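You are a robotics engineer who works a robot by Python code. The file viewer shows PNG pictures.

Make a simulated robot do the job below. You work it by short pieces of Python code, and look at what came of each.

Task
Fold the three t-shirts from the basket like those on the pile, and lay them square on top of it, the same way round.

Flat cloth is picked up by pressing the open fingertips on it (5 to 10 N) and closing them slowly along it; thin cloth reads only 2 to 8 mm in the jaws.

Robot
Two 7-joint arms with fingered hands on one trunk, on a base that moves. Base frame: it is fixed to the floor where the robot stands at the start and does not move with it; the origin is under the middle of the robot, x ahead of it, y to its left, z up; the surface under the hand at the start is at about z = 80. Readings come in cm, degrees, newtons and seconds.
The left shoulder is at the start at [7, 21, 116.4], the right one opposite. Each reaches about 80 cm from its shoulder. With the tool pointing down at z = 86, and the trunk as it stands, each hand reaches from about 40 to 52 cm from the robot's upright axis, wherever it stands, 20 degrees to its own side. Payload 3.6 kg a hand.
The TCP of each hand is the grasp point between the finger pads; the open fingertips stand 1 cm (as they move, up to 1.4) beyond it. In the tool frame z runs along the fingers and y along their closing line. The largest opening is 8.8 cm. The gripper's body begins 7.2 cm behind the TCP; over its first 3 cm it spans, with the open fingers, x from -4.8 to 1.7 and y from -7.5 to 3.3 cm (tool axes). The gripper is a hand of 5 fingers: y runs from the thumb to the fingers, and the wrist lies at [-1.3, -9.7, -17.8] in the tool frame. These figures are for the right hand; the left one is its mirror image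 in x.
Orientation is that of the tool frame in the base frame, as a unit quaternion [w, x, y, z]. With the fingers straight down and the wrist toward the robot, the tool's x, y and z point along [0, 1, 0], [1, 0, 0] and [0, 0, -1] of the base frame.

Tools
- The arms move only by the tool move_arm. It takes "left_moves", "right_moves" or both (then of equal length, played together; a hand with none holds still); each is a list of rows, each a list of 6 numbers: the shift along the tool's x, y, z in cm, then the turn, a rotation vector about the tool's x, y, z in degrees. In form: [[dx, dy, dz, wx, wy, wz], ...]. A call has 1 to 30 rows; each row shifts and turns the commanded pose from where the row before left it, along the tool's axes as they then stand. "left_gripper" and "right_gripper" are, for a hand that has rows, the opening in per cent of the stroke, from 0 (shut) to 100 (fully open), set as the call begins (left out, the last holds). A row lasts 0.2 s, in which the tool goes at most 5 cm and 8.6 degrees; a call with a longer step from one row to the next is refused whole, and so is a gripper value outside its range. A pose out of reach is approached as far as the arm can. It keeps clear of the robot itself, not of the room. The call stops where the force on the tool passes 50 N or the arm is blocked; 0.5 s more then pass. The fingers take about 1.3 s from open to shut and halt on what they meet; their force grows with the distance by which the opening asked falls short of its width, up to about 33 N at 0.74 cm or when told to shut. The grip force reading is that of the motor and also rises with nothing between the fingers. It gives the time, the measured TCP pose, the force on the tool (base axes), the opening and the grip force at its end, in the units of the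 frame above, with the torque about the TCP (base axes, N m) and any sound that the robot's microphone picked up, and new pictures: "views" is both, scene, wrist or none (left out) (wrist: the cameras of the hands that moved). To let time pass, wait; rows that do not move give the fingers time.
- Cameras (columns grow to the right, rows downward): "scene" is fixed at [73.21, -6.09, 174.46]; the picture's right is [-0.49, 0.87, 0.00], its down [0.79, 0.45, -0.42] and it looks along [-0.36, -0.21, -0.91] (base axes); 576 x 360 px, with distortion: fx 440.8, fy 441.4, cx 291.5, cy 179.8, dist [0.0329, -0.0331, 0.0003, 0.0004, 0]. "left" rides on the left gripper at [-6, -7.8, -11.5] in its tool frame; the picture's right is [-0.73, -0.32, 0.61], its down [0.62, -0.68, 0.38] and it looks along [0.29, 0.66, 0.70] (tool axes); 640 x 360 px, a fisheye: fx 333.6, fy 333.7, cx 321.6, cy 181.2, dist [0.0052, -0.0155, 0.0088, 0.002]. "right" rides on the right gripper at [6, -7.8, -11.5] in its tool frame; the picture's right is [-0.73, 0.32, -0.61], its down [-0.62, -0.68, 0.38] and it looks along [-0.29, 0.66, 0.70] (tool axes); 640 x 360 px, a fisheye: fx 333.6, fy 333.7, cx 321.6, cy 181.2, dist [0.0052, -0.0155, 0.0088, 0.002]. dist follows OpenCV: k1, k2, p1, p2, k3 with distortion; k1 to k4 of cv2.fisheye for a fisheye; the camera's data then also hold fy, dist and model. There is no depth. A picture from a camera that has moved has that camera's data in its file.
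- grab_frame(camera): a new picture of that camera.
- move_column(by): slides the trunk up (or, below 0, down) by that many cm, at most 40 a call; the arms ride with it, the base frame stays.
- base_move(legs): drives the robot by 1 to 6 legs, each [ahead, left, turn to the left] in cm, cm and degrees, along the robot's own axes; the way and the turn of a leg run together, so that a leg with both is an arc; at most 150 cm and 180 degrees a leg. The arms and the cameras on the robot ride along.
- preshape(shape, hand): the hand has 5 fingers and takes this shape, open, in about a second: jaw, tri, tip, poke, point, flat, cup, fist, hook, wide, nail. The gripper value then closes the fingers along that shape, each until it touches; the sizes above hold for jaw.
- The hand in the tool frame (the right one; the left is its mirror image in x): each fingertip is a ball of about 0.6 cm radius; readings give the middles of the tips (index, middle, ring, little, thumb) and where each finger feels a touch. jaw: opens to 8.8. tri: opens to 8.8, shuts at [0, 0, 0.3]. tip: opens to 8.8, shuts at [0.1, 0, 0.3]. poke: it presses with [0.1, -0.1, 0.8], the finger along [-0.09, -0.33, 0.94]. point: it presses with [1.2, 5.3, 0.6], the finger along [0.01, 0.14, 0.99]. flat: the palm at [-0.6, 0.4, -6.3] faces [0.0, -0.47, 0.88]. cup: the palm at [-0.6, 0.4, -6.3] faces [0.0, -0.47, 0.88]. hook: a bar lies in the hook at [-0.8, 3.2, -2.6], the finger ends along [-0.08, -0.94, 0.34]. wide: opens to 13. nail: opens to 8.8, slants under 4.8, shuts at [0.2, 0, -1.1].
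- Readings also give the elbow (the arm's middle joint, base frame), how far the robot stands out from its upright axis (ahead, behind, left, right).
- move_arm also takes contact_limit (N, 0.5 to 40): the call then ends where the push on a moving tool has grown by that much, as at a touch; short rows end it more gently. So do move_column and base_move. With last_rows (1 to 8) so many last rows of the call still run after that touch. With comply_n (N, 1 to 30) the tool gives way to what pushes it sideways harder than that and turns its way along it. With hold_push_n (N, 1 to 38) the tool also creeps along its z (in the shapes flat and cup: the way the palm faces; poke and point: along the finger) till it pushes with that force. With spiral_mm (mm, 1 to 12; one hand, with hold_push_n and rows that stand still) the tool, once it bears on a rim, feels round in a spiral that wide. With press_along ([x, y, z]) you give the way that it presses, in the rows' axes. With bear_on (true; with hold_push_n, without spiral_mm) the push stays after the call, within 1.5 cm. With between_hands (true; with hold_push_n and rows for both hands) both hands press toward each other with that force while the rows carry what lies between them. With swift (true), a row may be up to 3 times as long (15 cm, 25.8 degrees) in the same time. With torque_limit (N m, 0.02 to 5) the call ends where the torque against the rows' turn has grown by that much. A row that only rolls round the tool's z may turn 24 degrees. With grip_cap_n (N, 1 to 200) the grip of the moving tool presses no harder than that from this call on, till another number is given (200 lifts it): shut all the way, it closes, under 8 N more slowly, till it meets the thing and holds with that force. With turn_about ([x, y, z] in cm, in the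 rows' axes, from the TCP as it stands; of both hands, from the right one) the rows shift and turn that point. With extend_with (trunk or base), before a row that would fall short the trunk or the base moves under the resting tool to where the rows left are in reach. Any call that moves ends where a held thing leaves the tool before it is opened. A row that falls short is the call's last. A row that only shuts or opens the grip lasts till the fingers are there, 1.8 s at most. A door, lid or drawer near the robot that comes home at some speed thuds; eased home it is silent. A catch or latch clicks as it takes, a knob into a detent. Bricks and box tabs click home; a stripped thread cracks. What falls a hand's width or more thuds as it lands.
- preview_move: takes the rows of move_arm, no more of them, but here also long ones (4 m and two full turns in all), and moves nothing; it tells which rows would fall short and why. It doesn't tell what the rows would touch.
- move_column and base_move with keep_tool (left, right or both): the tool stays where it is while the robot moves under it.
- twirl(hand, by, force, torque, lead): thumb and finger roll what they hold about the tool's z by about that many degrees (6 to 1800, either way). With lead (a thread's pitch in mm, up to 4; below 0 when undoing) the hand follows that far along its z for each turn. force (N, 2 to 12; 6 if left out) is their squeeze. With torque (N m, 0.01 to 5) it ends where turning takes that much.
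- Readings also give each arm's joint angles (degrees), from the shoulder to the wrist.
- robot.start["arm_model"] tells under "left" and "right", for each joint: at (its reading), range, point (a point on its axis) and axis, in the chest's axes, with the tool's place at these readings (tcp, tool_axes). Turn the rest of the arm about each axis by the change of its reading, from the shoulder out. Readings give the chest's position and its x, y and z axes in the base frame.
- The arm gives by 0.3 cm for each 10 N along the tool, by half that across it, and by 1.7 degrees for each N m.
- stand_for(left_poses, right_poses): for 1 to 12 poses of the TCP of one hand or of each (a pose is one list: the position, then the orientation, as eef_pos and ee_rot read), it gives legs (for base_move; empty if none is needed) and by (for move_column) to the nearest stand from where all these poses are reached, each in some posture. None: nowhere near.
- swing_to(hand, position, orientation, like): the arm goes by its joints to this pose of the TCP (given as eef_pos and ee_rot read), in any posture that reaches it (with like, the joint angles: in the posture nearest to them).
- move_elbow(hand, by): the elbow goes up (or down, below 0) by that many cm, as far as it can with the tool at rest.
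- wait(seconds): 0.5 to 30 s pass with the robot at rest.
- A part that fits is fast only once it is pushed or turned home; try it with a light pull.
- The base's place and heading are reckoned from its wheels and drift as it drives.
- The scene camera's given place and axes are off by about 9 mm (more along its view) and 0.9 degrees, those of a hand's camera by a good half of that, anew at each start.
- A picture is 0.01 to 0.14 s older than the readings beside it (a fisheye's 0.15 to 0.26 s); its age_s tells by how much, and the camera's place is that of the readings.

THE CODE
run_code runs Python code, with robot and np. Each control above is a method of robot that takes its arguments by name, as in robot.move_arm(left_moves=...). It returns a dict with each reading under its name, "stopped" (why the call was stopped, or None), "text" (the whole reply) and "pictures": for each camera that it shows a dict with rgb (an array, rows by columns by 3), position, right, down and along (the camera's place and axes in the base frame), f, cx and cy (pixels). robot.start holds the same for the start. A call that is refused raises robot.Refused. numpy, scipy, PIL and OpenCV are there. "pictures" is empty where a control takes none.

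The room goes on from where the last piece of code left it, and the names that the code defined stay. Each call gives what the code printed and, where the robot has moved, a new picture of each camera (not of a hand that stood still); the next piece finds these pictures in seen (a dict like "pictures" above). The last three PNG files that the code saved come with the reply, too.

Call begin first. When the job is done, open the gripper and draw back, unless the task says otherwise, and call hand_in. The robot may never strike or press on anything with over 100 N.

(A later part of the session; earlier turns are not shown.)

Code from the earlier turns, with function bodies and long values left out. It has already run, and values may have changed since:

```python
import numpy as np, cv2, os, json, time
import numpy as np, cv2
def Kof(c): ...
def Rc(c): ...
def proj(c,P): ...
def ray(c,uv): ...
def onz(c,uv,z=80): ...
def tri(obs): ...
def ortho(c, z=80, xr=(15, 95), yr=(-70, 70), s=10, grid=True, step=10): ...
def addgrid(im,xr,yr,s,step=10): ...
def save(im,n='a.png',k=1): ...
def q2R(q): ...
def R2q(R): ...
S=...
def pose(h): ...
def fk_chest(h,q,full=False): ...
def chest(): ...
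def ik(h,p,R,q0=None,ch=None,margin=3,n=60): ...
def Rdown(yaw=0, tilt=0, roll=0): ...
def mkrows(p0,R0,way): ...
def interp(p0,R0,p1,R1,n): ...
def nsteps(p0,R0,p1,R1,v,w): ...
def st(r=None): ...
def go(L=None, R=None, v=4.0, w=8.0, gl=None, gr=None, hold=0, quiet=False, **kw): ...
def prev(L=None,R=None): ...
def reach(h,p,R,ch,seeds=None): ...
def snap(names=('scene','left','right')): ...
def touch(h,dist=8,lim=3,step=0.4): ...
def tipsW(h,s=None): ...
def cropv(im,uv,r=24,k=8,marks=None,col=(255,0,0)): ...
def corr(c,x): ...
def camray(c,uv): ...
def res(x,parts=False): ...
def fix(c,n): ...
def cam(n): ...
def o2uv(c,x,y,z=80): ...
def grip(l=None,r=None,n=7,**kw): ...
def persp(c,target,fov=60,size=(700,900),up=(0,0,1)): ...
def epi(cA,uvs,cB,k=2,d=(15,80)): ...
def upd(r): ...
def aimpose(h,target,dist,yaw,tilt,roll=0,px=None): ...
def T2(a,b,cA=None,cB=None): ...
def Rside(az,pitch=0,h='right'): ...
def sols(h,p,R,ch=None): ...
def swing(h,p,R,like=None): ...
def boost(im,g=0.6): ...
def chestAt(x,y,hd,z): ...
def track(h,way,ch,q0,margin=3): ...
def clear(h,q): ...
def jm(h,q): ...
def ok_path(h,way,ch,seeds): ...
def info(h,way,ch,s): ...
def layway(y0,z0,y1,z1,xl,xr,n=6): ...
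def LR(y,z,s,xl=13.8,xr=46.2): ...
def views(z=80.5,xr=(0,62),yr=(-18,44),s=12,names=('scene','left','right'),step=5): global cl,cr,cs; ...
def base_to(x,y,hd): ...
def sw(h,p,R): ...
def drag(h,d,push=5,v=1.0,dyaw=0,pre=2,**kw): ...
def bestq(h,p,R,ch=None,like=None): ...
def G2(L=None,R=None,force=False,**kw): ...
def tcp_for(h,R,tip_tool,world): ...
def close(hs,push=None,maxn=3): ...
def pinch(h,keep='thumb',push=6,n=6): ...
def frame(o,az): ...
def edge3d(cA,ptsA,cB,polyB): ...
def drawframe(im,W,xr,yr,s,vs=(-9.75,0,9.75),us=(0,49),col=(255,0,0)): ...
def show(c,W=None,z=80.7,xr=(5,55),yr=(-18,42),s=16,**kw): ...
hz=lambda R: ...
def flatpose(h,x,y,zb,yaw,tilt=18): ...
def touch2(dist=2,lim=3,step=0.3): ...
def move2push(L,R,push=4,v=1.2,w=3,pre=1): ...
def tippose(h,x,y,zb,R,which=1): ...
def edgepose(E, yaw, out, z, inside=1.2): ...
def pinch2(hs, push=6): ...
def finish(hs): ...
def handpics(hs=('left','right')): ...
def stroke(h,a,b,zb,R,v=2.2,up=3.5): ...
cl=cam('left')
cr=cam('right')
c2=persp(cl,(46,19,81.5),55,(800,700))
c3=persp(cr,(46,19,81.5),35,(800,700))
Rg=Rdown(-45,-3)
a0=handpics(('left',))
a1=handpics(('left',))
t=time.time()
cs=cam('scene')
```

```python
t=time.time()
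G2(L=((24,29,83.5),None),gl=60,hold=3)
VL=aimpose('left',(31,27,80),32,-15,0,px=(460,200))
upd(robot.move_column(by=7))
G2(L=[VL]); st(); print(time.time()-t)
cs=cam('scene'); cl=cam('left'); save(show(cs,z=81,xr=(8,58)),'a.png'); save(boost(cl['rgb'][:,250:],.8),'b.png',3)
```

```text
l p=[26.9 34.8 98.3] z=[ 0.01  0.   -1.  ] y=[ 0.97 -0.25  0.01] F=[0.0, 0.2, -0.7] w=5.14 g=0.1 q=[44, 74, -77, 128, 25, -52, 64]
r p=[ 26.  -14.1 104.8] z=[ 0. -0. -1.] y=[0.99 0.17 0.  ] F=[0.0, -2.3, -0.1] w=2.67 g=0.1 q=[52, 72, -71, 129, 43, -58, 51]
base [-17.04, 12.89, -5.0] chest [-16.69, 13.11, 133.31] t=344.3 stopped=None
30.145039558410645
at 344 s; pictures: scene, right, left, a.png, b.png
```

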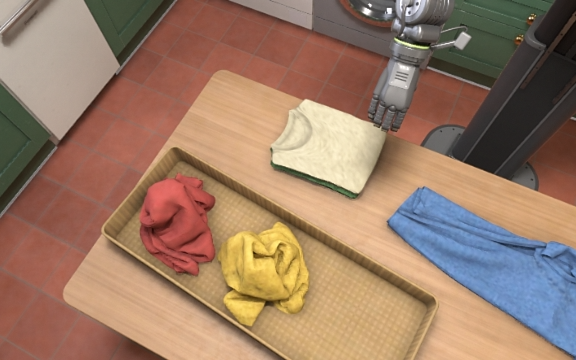

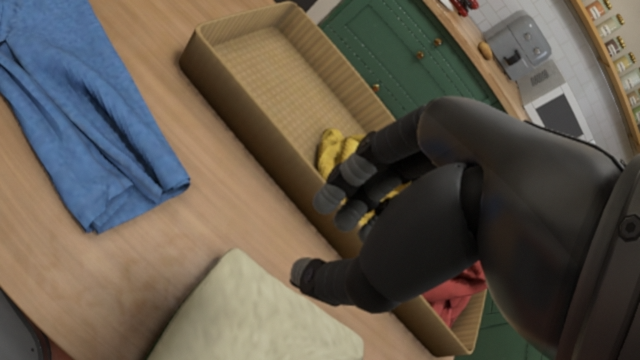

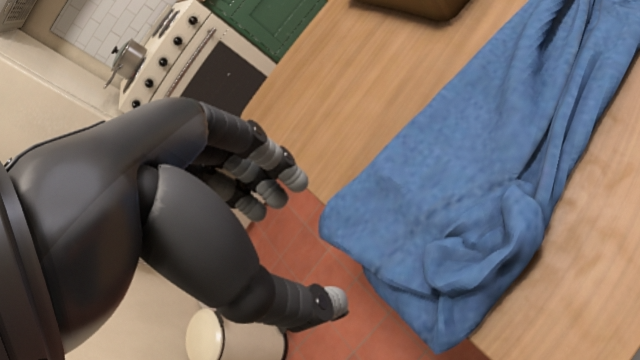

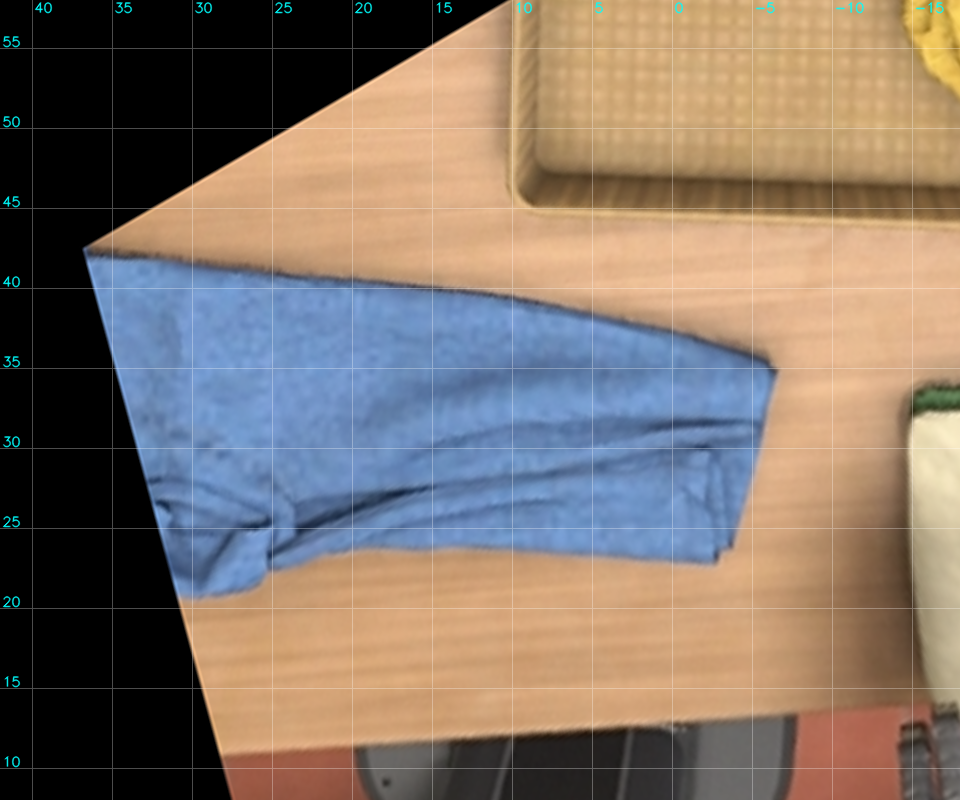

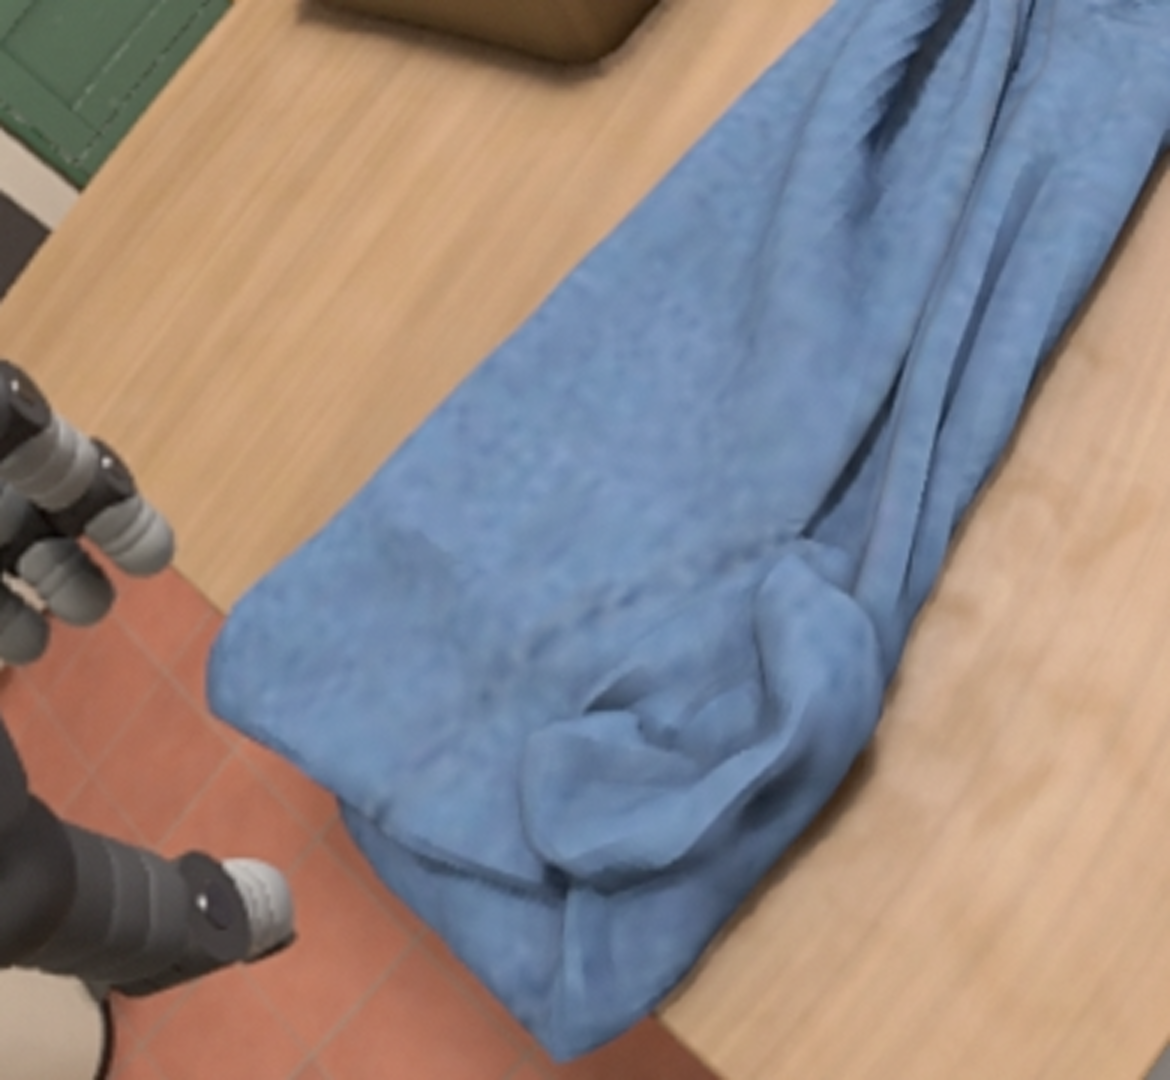

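```python
cA=cl
G2(L=[((23,36,91),Rdown(-45,5))],gl=40); st()
cB=cam('left')
c2=persp(cA,(26,31,83),32,(800,800)); c3=persp(cB,(26,31,83),45,(800,800))
save(np.hstack([boost(c2['rgb'],.8),boost(c3['rgb'],.8)]),'a.png')
```

```text
l p=[23.  35.9 91. ] z=[ 0.06 -0.06 -1.  ] y=[ 0.7  -0.7   0.09] F=[0.2, -0.1, -0.5] w=3.61 g=0.1 q=[41, 77, -89, 116, 29, -14, 33]
r p=[ 25.9 -14.2 104.9] z=[ 0. -0. -1.] y=[0.99 0.17 0.  ] F=[-1.0, -0.3, 0.0] w=2.67 g=0.1 q=[52, 72, -71, 129, 43, -58, 51]
base [-17.04, 12.89, -5.0] chest [-16.71, 13.09, 133.35] t=345.6 stopped=None
at 346 s; pictures: scene, left, a.png
```

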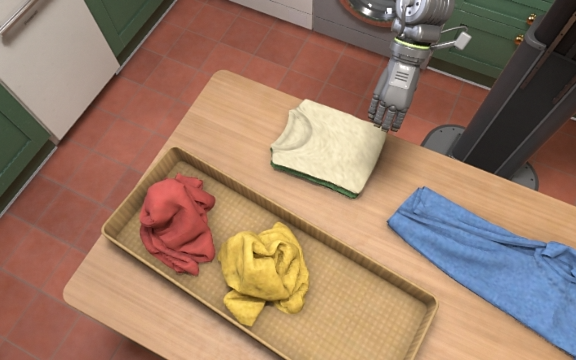

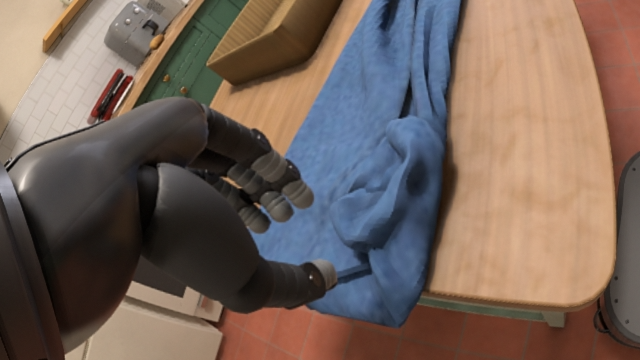

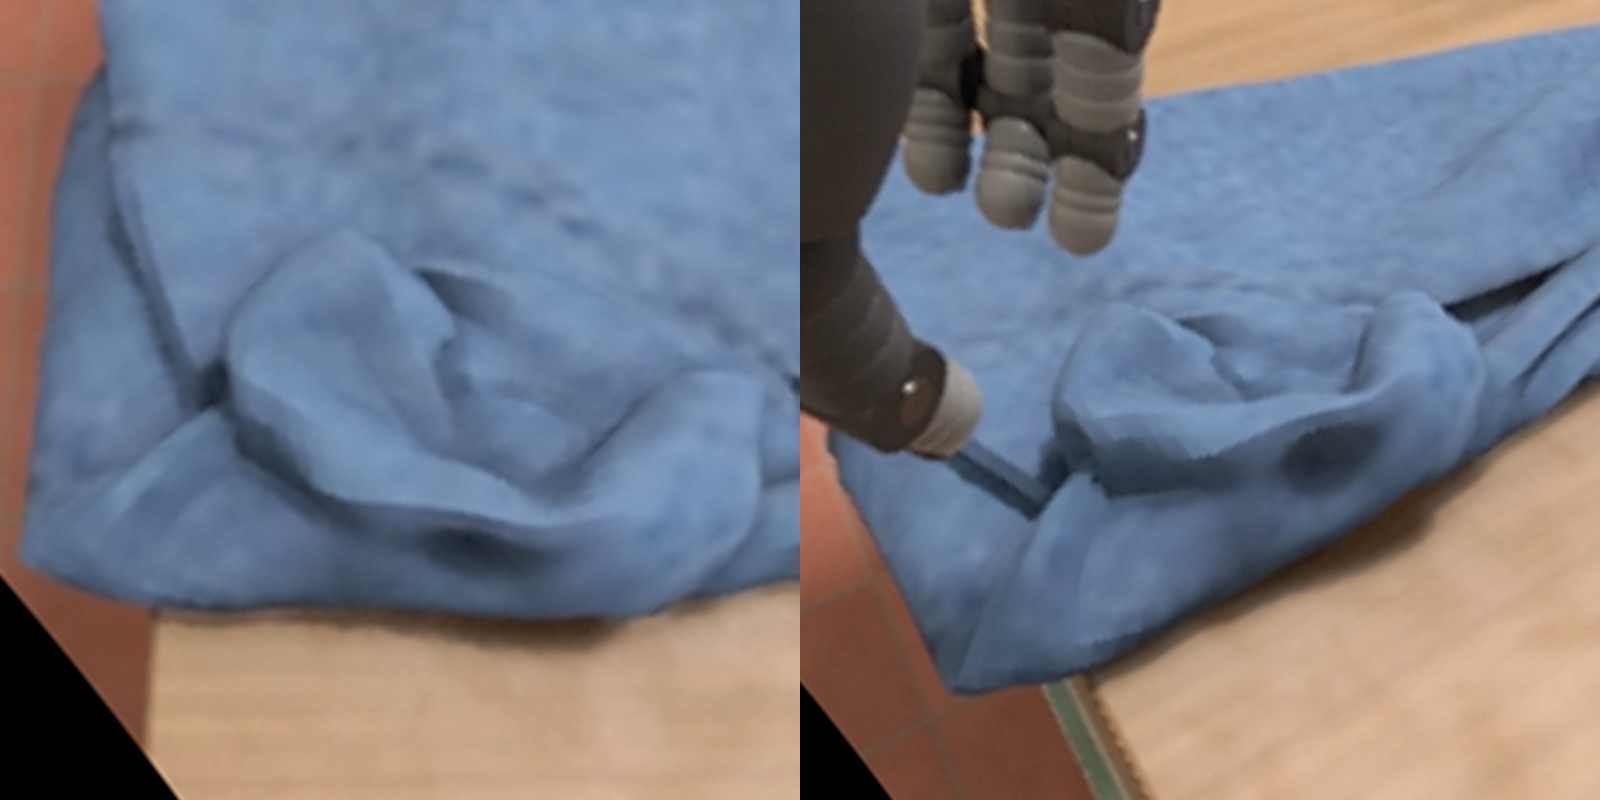

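```python
G=pose('left')[0]
a=T2((345,230),(340,305)); b=T2((240,390),(270,420)); c=T2((520,525),(440,440)); d_=T2((450,335),(415,355))
```

```text
[28.4 31.9 84.8] d=9.1 [array([15.5, 17.4]), array([-16.5,  -7.6])]
[25.8 34.2 84. ] d=7.7 [array([-7.8, -6.9]), array([8.3, 2.7])]
[24.6 29.4 81.8] d=11.4 [array([-42.9, -34.9]), array([43.2,  8.1])]
[27.4 30.  82.9] d=10.9 [array([3.7, 4.1]), array([-4. , -1.6])]
at 346 s; pictures: none, as the robot has not moved
```

```python
t=time.time()
Rg=Rdown(-80,0)
G2(L=[((25.5,33.5,88),Rg),((25.5,33.5,83.4),Rg)],v=2.5); a0=handpics(('left',))
upd(robot.move_arm(left_moves=[[0.]*6]*7,left_gripper=0,grip_cap_n=14)); a1=handpics(('left',))
G2(L=((22,32,92),None),v=2); st(); print(time.time()-t)
save(np.hstack([a0,a1,handpics(('left',))]),'a.png',2)
```

```text
l p=[21.8 32.  92. ] z=[-0.  0. -1.] y=[ 0.17 -0.98 -0.  ] F=[0.0, -0.1, -0.9] w=0.01 g=13.7 q=[31, 69, -67, 111, 88, -38, -49]
r p=[ 25.9 -14.2 104.9] z=[ 0. -0. -1.] y=[0.99 0.17 0.  ] F=[-0.9, 0.4, 0.4] w=2.67 g=0.0 q=[52, 72, -71, 128, 42, -58, 51]
base [-17.04, 12.89, -5.0] chest [-16.74, 13.24, 133.5] t=353.1 stopped=None
66.1527771949768
at 353 s; pictures: scene, left, a.png
```

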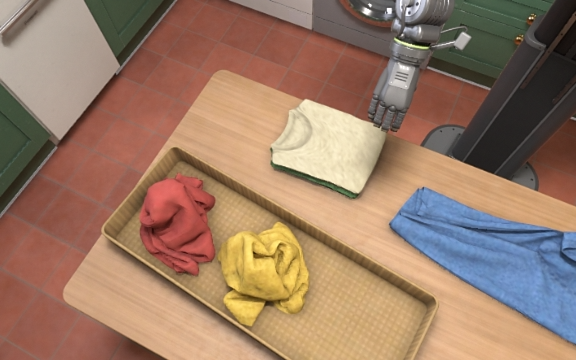

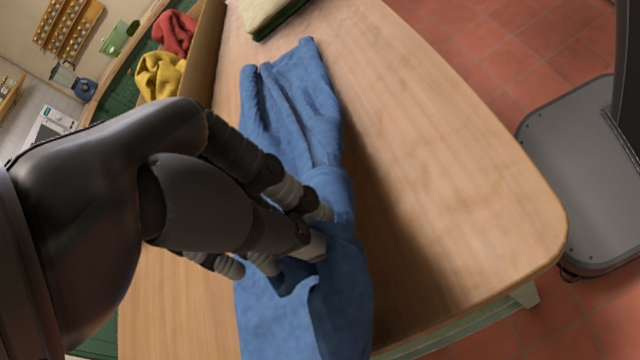

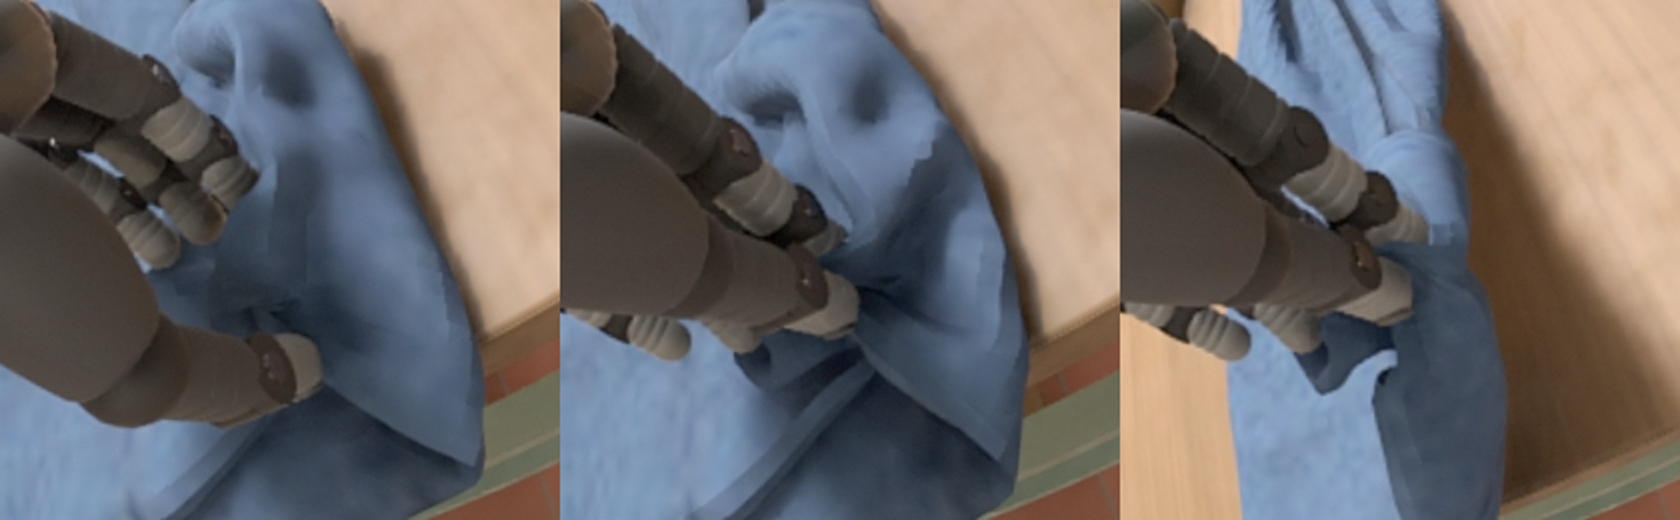

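```python
t=time.time()
G2(L=((26,26,112),Rdown(-70,15)),R=((22,-25,108),Rdown(35,25)))
upd(robot.move_column(by=6))
R=aimpose('right',(28,14,112),50,60,45); print(R[0])
G2(L=[((28,14,140),Rdown(-75,48))],R=[R],force=True); st(); print(time.time()-t)
cs=cam('scene'); c2=persp(cam('right'),(28,14,112),75); save(c2['rgb'])
```

```text
[ 15.3399311  -18.34674987 124.4199792 ]
l p=[ 28.   14.  140.1] z=[ 0.2  -0.72 -0.67] y=[ 0.18 -0.65  0.74] F=[-1.1, 0.1, -1.5] w=0.01 g=13.6 q=[60, 57, -43, 126, 103, -32, -13]
r p=[ 15.4 -18.5 124.5] z=[ 0.35  0.61 -0.71] y=[0.35 0.61 0.71] F=[-0.7, 0.0, -0.1] w=2.67 g=0.0 q=[5, 117, -48, 122, 34, 58, 36]
base [-17.04, 12.89, -5.0] chest [-16.71, 12.99, 139.54] t=360.2 stopped=None
44.9662561416626
at 361 s; pictures: scene, right, left, a.png
```

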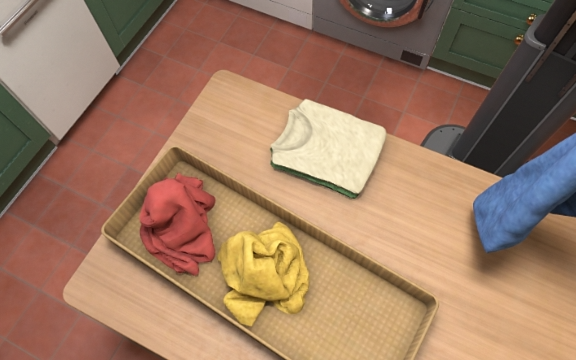

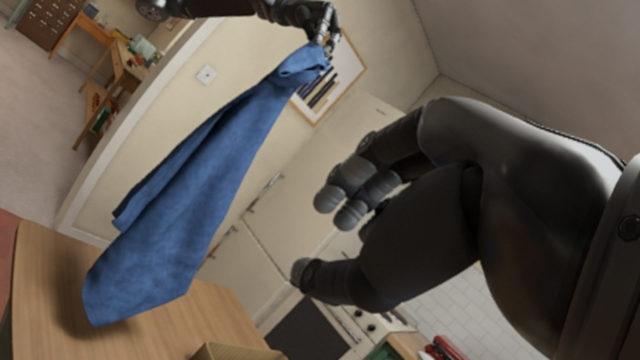

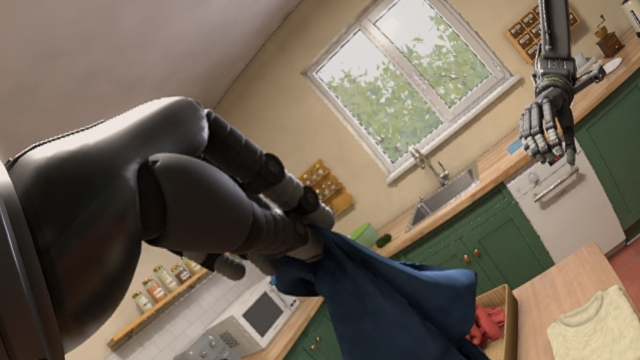

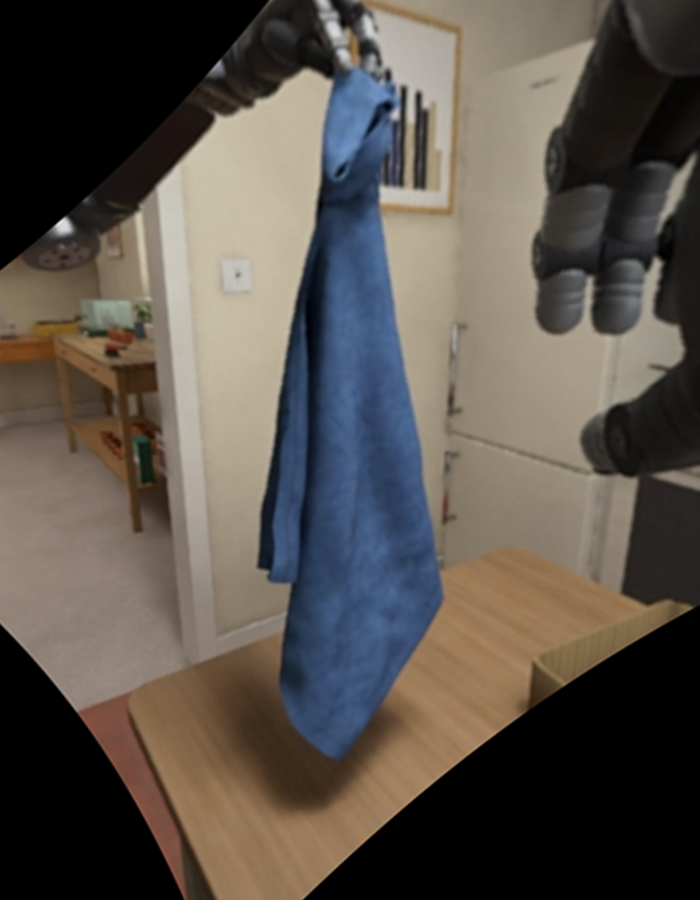

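```python
t=time.time()
Lw=[((48,21,138),Rdown(-70,40)),((51,21,122),Rdown(-70,25)),((34,21,101),Rdown(-72,10)),((17,21,84),Rdown(-75,0))]
print(prev(L=Lw)[:300])
G2(L=Lw,R=[((24,-20,110),Rdown(20,15))],v=4,force=True); st(); print(time.time()-t)
cs=cam('scene'); save(show(cs,z=81,xr=(8,58)),'a.png')
```

```text
every row is in reach
left fingertips at the last pose, as now bent (base frame): [[16.1, 20.7, 83.5], [18.1, 21.1, 83.4], [19.1, 21.9, 83.8], [20.4, 22.0, 84.9], [17.0, 21.5, 83.6]]
l p=[16.7 21.  83.9] z=[-0.  0. -1.] y=[ 0.26 -0.97 -0.  ] F=[0.1, -0.2, -0.2] w=0.01 g=14.0 q=[20, 44, -74, 96, 52, -27, -24]
r p=[ 24.1 -19.9 110. ] z=[ 0.24  0.09 -0.97] y=[0.91 0.33 0.26] F=[0.2, -0.8, 0.1] w=2.67 g=0.0 q=[40, 89, -70, 127, 28, -21, 50]
base [-17.04, 12.89, -5.0] chest [-16.75, 13.02, 139.46] t=370.4 stopped=None
56.52319574356079
at 370 s; pictures: scene, right, left, a.png
```

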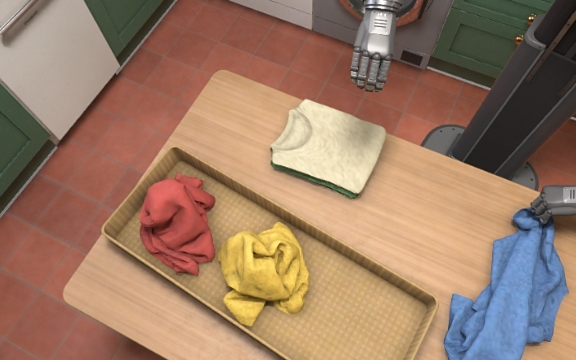

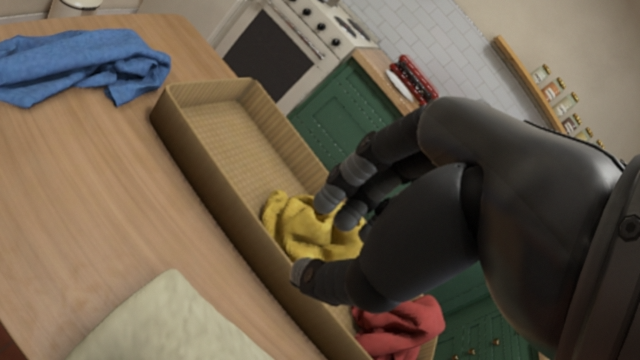

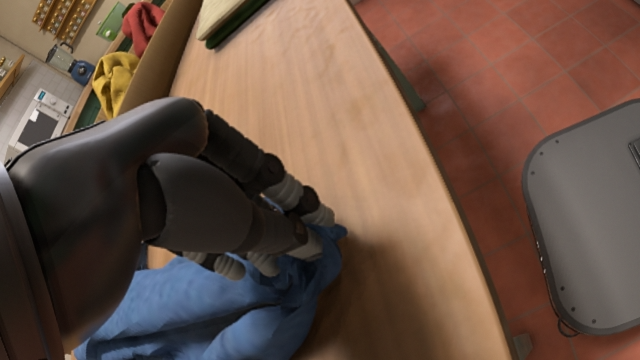

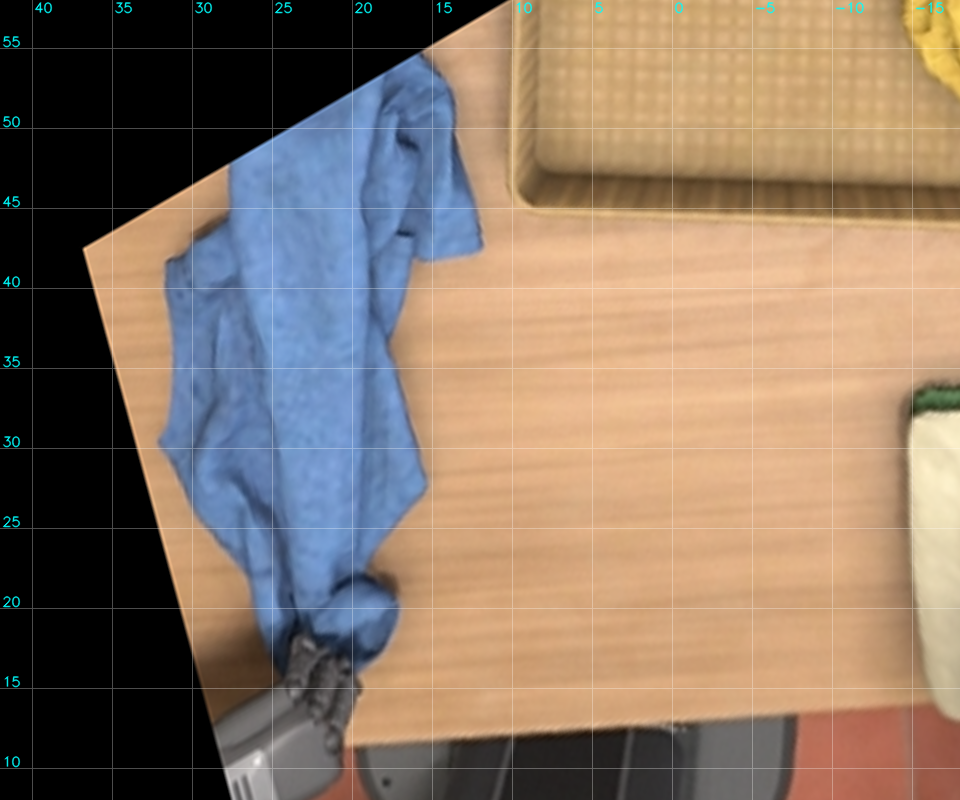

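```python
t=time.time()
G2(L=((16.5,21,83),None),gl=45,hold=3)
G2(L=[((17,23,90),None),((24,33,93),Rdown(-50,-3))]); st(); print(time.time()-t)
cs=cam('scene'); cl=cam('left'); save(np.hstack([show(cs,z=81,xr=(8,58),yr=(5,42)),show(cl,z=81,xr=(8,58),yr=(5,42))]),'a.png')
```

```text
l p=[24.  33.2 93.2] z=[-0.03  0.04 -1.  ] y=[ 0.64 -0.76 -0.05] F=[-0.4, -0.3, -0.2] w=4.05 g=0.0 q=[19, 63, -59, 108, 51, -32, -1]
r p=[ 24.1 -19.8 110. ] z=[ 0.24  0.09 -0.97] y=[0.91 0.33 0.26] F=[-0.5, -0.2, -0.1] w=2.67 g=0.1 q=[40, 89, -70, 127, 28, -21, 50]
base [-17.04, 12.89, -5.0] chest [-16.73, 13.0, 139.42] t=373.4 stopped=None
14.603096008300781
at 373 s; pictures: scene, left, a.png
```

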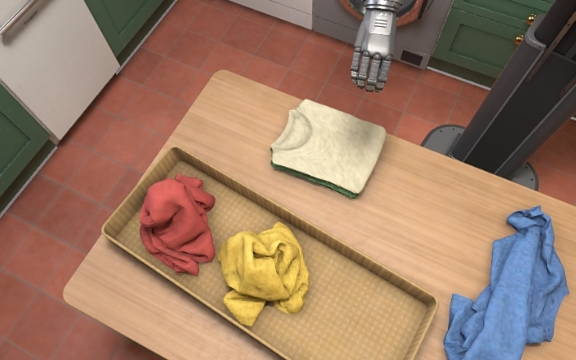

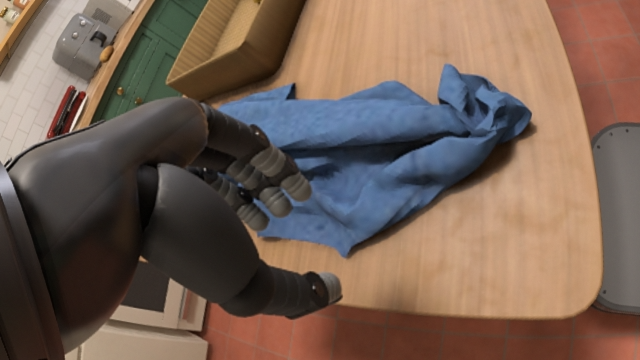

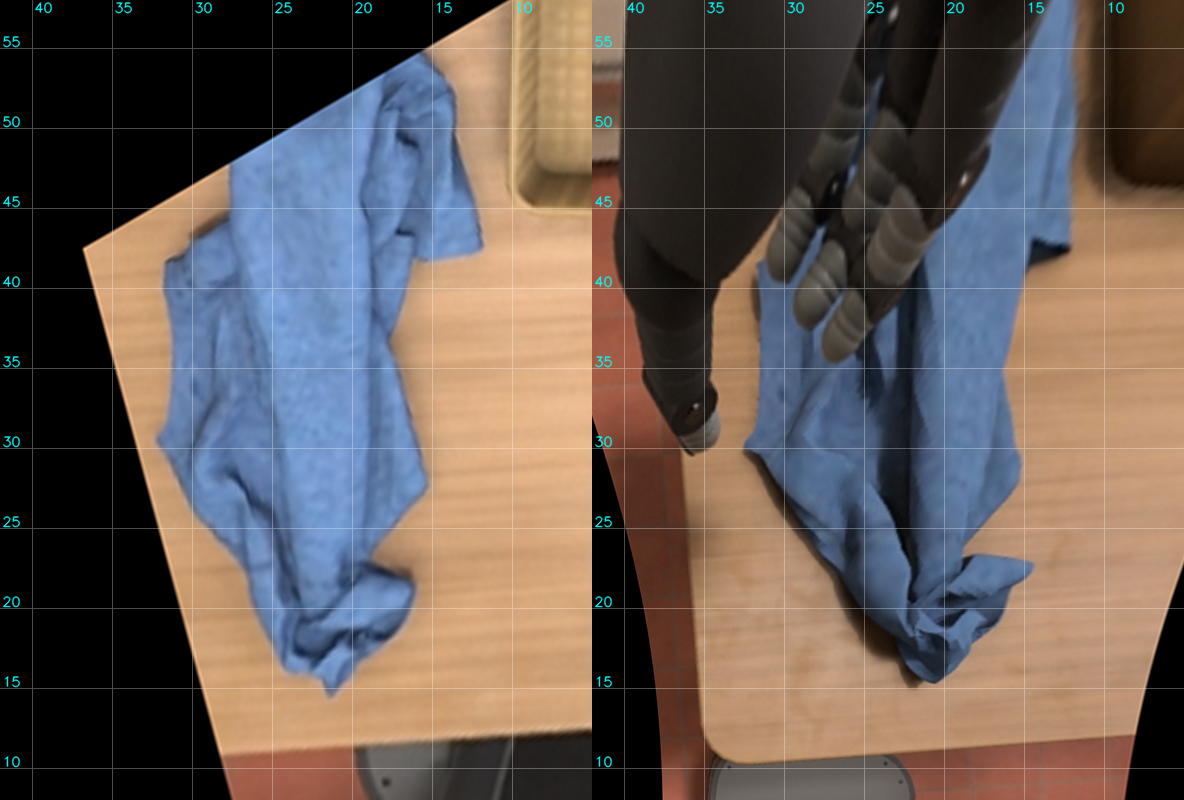

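```python
t=time.time()
Lw=[edgepose((23.3,27.0),-58,'thumb',z,0.6) for z in(86,81.3)]
G2(L=Lw,gl=42,v=3); a0=handpics(('left',))
upd(robot.move_arm(left_moves=[[0,0.25,0,0,0,0]]*4+[[0.]*6]*4,left_gripper=0,grip_cap_n=14)); a1=handpics(('left',))
G2(L=((24,25,90),Rdown(-62,5)),v=2.5); st(); print(time.time()-t)
save(np.hstack([a0,a1,handpics(('left',))]),'a.png',2)
```

```text
STOP stopped in row 2 (left hand): the force on the tool passed its limit at 60 N (the readings are from after the stop); the commanded pose is now the measured one
left off by 8.5 cm 3.9 deg [24.1 25.6 81.5]
l p=[24.1 25.6 81.5] z=[ 0.04 -0.06 -1.  ] y=[ 0.53 -0.85  0.07] F=[0.0, -0.5, 0.8] w=0.00 g=13.8 q=[24, 44, -75, 81, 65, -13, -25]
r p=[ 24.1 -19.9 110. ] z=[ 0.24  0.09 -0.97] y=[0.91 0.33 0.26] F=[0.2, -0.9, -0.1] w=2.67 g=0.0 q=[40, 89, -70, 127, 28, -21, 50]
base [-17.04, 12.89, -5.0] chest [-16.54, 13.0, 139.37] t=379.0 stopped=stopped in row 2 (left hand): the force on the tool passed its limit at 60 N (the readings are from after the stop); the commanded pose is now the measured one
49.17265295982361
at 379 s; hardest force stop 60 N; pictures: scene, left, a.png
```

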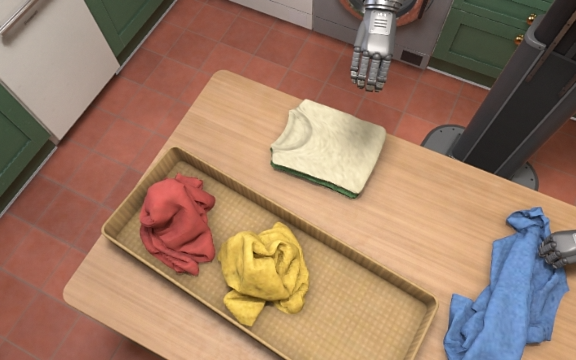

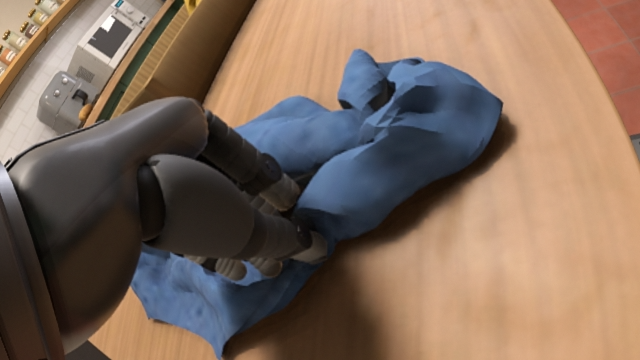

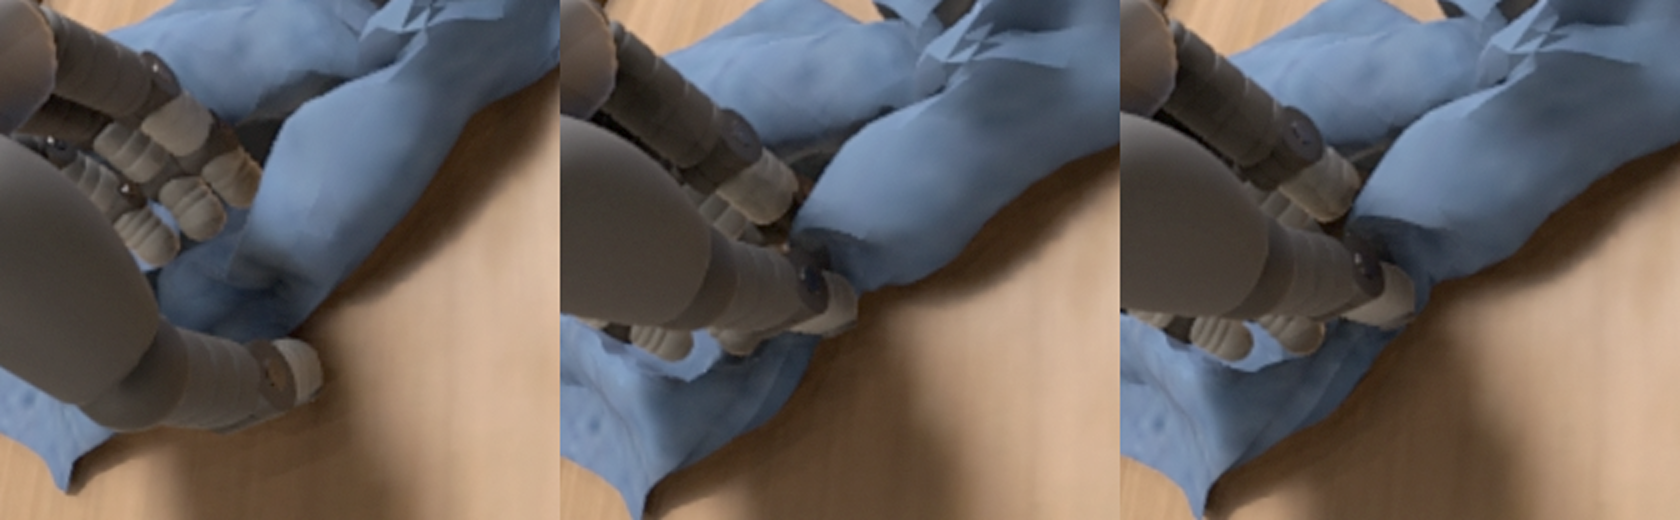

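```python
t=time.time()
print(S['left_fingertips'],S.get('left_touch'))
G2(L=(pose('left')[0]+[0,0,3],None),v=0.6,contact_limit=15); st(); print(S['left_fingertips'],S.get('left_touch'))
if not S['stopped']: G2(L=((24,24,91),Rdown(-62,5)),v=2)
st(); print(time.time()-t)
```

```text
[[-0.72, 0.59, 0.36], [0.89, 0.54, 0.56], [2.29, -0.24, 0.01], [3.62, -0.01, -1.05], [0.07, -0.5, 0.41]] None
l p=[24.  25.6 84.5] z=[ 0.04 -0.06 -1.  ] y=[ 0.53 -0.85  0.07] F=[0.5, 0.2, 1.0] w=0.00 g=14.2 q=[22, 47, -69, 89, 57, -18, -18]
r p=[ 24.1 -19.9 110. ] z=[ 0.24  0.09 -0.97] y=[0.91 0.33 0.26] F=[-0.1, 0.3, -0.3] w=2.67 g=0.0 q=[40, 89, -70, 127, 28, -21, 50]
base [-17.04, 12.89, -5.0] chest [-16.53, 13.0, 139.37] t=381.9 stopped=None
[[-0.72, 0.59, 0.36], [0.91, 0.54, 0.5], [2.29, -0.24, 0.01], [3.62, -0.01, -1.05], [0.07, -0.5, 0.41]] None
l p=[24.  24.  91.2] z=[ 0.04 -0.08 -1.  ] y=[ 0.47 -0.88  0.09] F=[0.0, 0.1, -0.3] w=0.00 g=14.4 q=[24, 52, -66, 102, 55, -27, -14]
r p=[ 24.1 -19.9 110. ] z=[ 0.24  0.09 -0.97] y=[0.91 0.33 0.26] F=[0.6, -0.4, -0.2] w=2.67 g=0.1 q=[40, 89, -70, 127, 28, -21, 50]
base [-17.04, 12.89, -5.0] chest [-16.53, 13.01, 139.37] t=383.3 stopped=None
48.83000063896179
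at 383 s; pictures: scene, left
```

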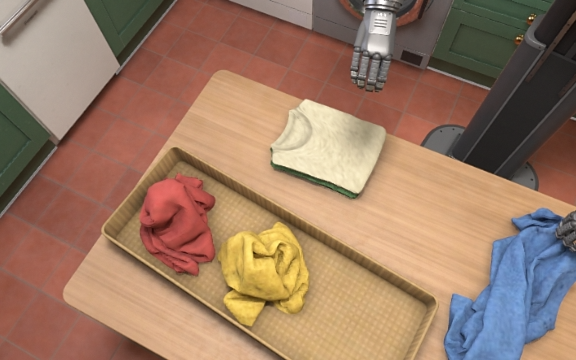

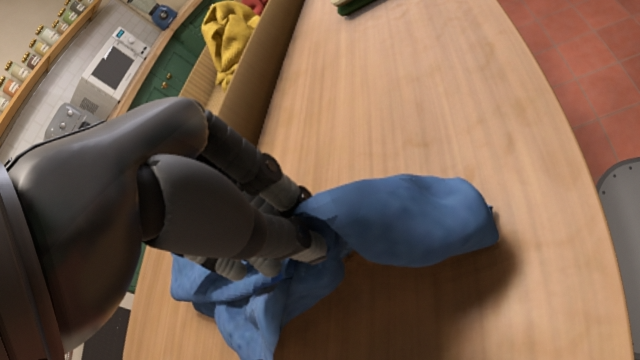

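```python
t=time.time()
Lw=[((27,20,118),Rdown(-75,25)),((25,16,138),Rdown(-95,45)),((22.5,14,140),Rdown(-112,50))]
print(prev(L=Lw)[:300])
G2(L=Lw,v=4,w=6)
Rg=Rside(123,15); B=np.array([23.5,9,110]); pre=B-14*Rg[:,2]
q,e=ik('right',pre,Rg,[37,38,-48,81,126,-62,-9]); print(q,e)
swing('right',pre,Rg,q); st(); print(time.time()-t)
```

```text
every row is in reach
left fingertips at the last pose, as now bent (base frame): [[21.8, 13.7, 140.0], [23.2, 13.1, 139.9], [24.8, 13.3, 139.7], [26.3, 13.4, 140.5], [22.7, 14.1, 139.2]]
[ 38.33625834  39.71863506 -44.87360169  74.19772633 131.75914642
 -69.00640149  -9.696755  ] 0.007605169020701792
l p=[ 22.7  14.1 139.8] z=[-0.29 -0.71 -0.64] y=[-0.24 -0.59  0.77] F=[-0.1, 0.5, -0.3] w=0.00 g=13.8 q=[57, 42, -37, 109, 141, -65, -50]
r p=[ 30.9  -2.2 113.6] z=[-0.53  0.81 -0.26] y=[ 0.84  0.55 -0.  ] F=[-0.3, -0.5, -0.6] w=2.67 g=0.0 q=[38, 40, -45, 75, 132, -69, -9]
base [-17.04, 12.89, -5.0] chest [-16.6, 12.98, 139.36] t=390.4 stopped=None
46.822301626205444
at 390 s; pictures: scene, right, left
```

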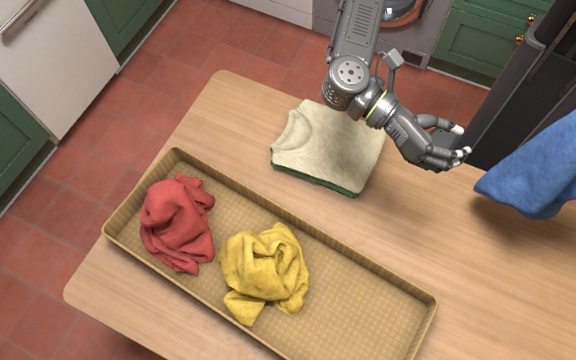

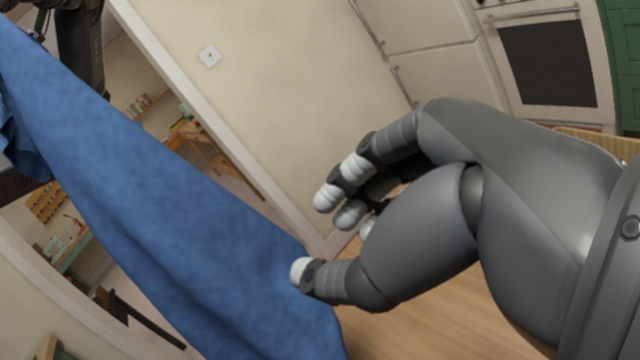

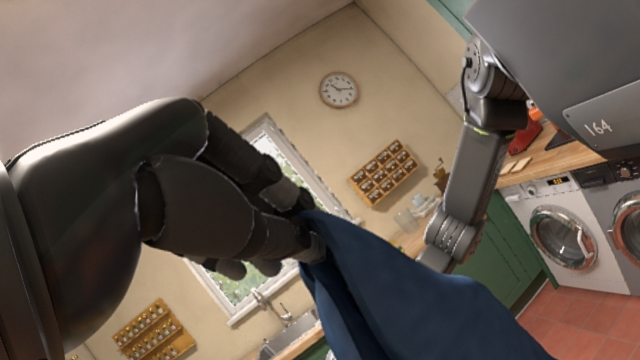

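```python
time.sleep(3)
cs=cam('scene'); cr=cam('right'); c2=persp(cr,(23,10,113),80,(800,1000)); c3=persp(cs,(23,10,113),36,(800,1000)); G=pose('left')[0]
save(np.hstack([boost(c2['rgb'],.8),boost(c3['rgb'],.8)]))
```

```text
at 391 s; pictures: a.png
```

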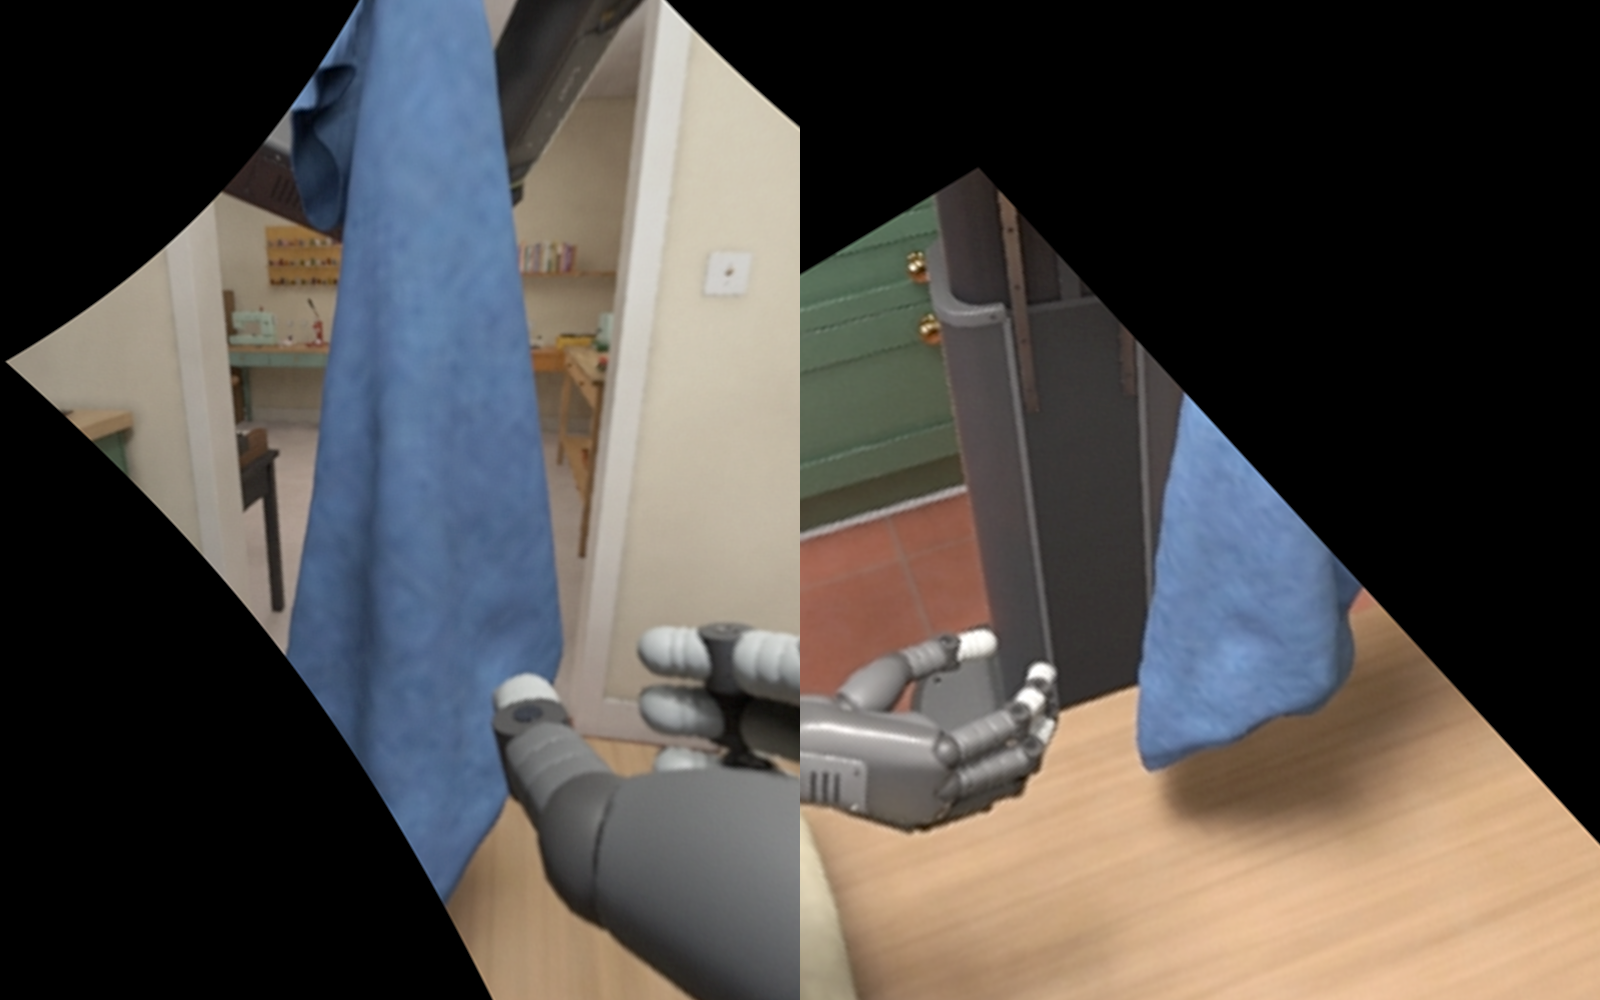

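```python
q0=S['left_joint angles']
for p in[(27,8,139)]:
  for yaw in(-135,-160,-185,-210):
    o=[]
    for tl in(40,20,0,-20,-40,-55):
        for ro in(-40,-20,0,20,40):
            R=Rdown(yaw,tl,ro)
            for sd in(q0,[120,55,-120,120,30,50,70],[60,50,-60,110,-60,-30,120],[50,50,-40,110,140,-40,-140]):
                q,e=ik('left',p,R,sd,margin=4,n=30)
                if e<0.2: o.append((tl,ro,np.round(q).astype(int).tolist())); break
    print(yaw,len(o)); 
    for x in o[:12]: print('   ',x)
```

```text
-135 15
    (40, 20, [67, 26, -43, 91, 132, -76, -66])
    (40, 40, [58, 33, -38, 107, 124, -58, -70])
    (20, 20, [83, 29, -57, 93, 129, -77, -66])
    (20, 40, [70, 34, -44, 109, 114, -66, -67])
    (0, 20, [100, 29, -72, 95, 125, -77, -65])
    (0, 40, [81, 32, -51, 111, 105, -73, -65])
    (-20, 0, [139, 8, -123, 81, 159, -77, -79])
    (-20, 20, [116, 25, -87, 98, 121, -76, -64])
    (-20, 40, [98, 32, -67, 113, 100, -74, -64])
    (-40, 0, [145, 0, -124, 84, 147, -77, -71])
    (-40, 20, [128, 17, -98, 101, 115, -77, -60])
    (-40, 40, [112, 27, -80, 116, 94, -77, -63])
-160 12
    (40, 40, [79, 31, -65, 84, 159, -77, -100])
    (20, 40, [87, 32, -68, 88, 147, -77, -102])
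    (0, 20, [136, 15, -129, 83, 0, 77, 56])
    (0, 40, [94, 32, -70, 95, 135, -76, -102])
    (-20, 20, [127, 22, -103, 92, 142, -75, -101])
    (-20, 40, [102, 33, -74, 104, 121, -74, -100])
    (-40, 0, [144, 4, -121, 89, 144, -76, -92])
    (-40, 20, [127, 22, -97, 103, 120, -75, -88])
    (-40, 40, [109, 32, -78, 113, 107, -73, -95])
    (-55, 0, [143, 4, -113, 97, 125, -77, -77])
    (-55, 20, [129, 19, -97, 110, 106, -76, -79])
    (-55, 40, [113, 31, -82, 120, 94, -73, -91])
-185 9
    (-20, 20, [148, 5, -139, 86, 0, 77, 26])
    (-20, 40, [124, 28, -106, 91, 155, -75, -145])
    (-40, 0, [147, 6, -122, 94, 145, -73, -117])
    (-40, 20, [131, 24, -103, 102, 130, -72, -120])
    (-40, 40, [114, 34, -87, 105, 126, -71, -133])
    (-55, -20, [152, -6, -124, 94, 136, -75, -95])
    (-55, 0, [140, 13, -108, 106, 118, -74, -96])
    (-55, 20, [126, 27, -95, 113, 109, -71, -108])
    (-55, 40, [106, 36, -77, 116, 106, -72, -125])
-210 9
    (-40, -20, [156, -7, -131, 92, 151, -75, -134])
    (-40, 0, [148, 9, -123, 97, 145, -72, -143])
    (-40, 20, [135, 22, -112, 98, 143, -73, -155])
    (-40, 40, [130, 27, -113, 94, -26, 73, 2])
    (-55, -40, [159, -14, -129, 96, 138, -73, -106])
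    (-55, -20, [154, 3, -121, 105, 129, -66, -113])
    (-55, 0, [138, 21, -106, 111, 117, -69, -122])
    (-55, 20, [125, 31, -97, 111, 119, -68, -141])
    (-55, 40, [116, 37, -92, 106, 129, -68, -166])
at 391 s; pictures: none, as the robot has not moved
```

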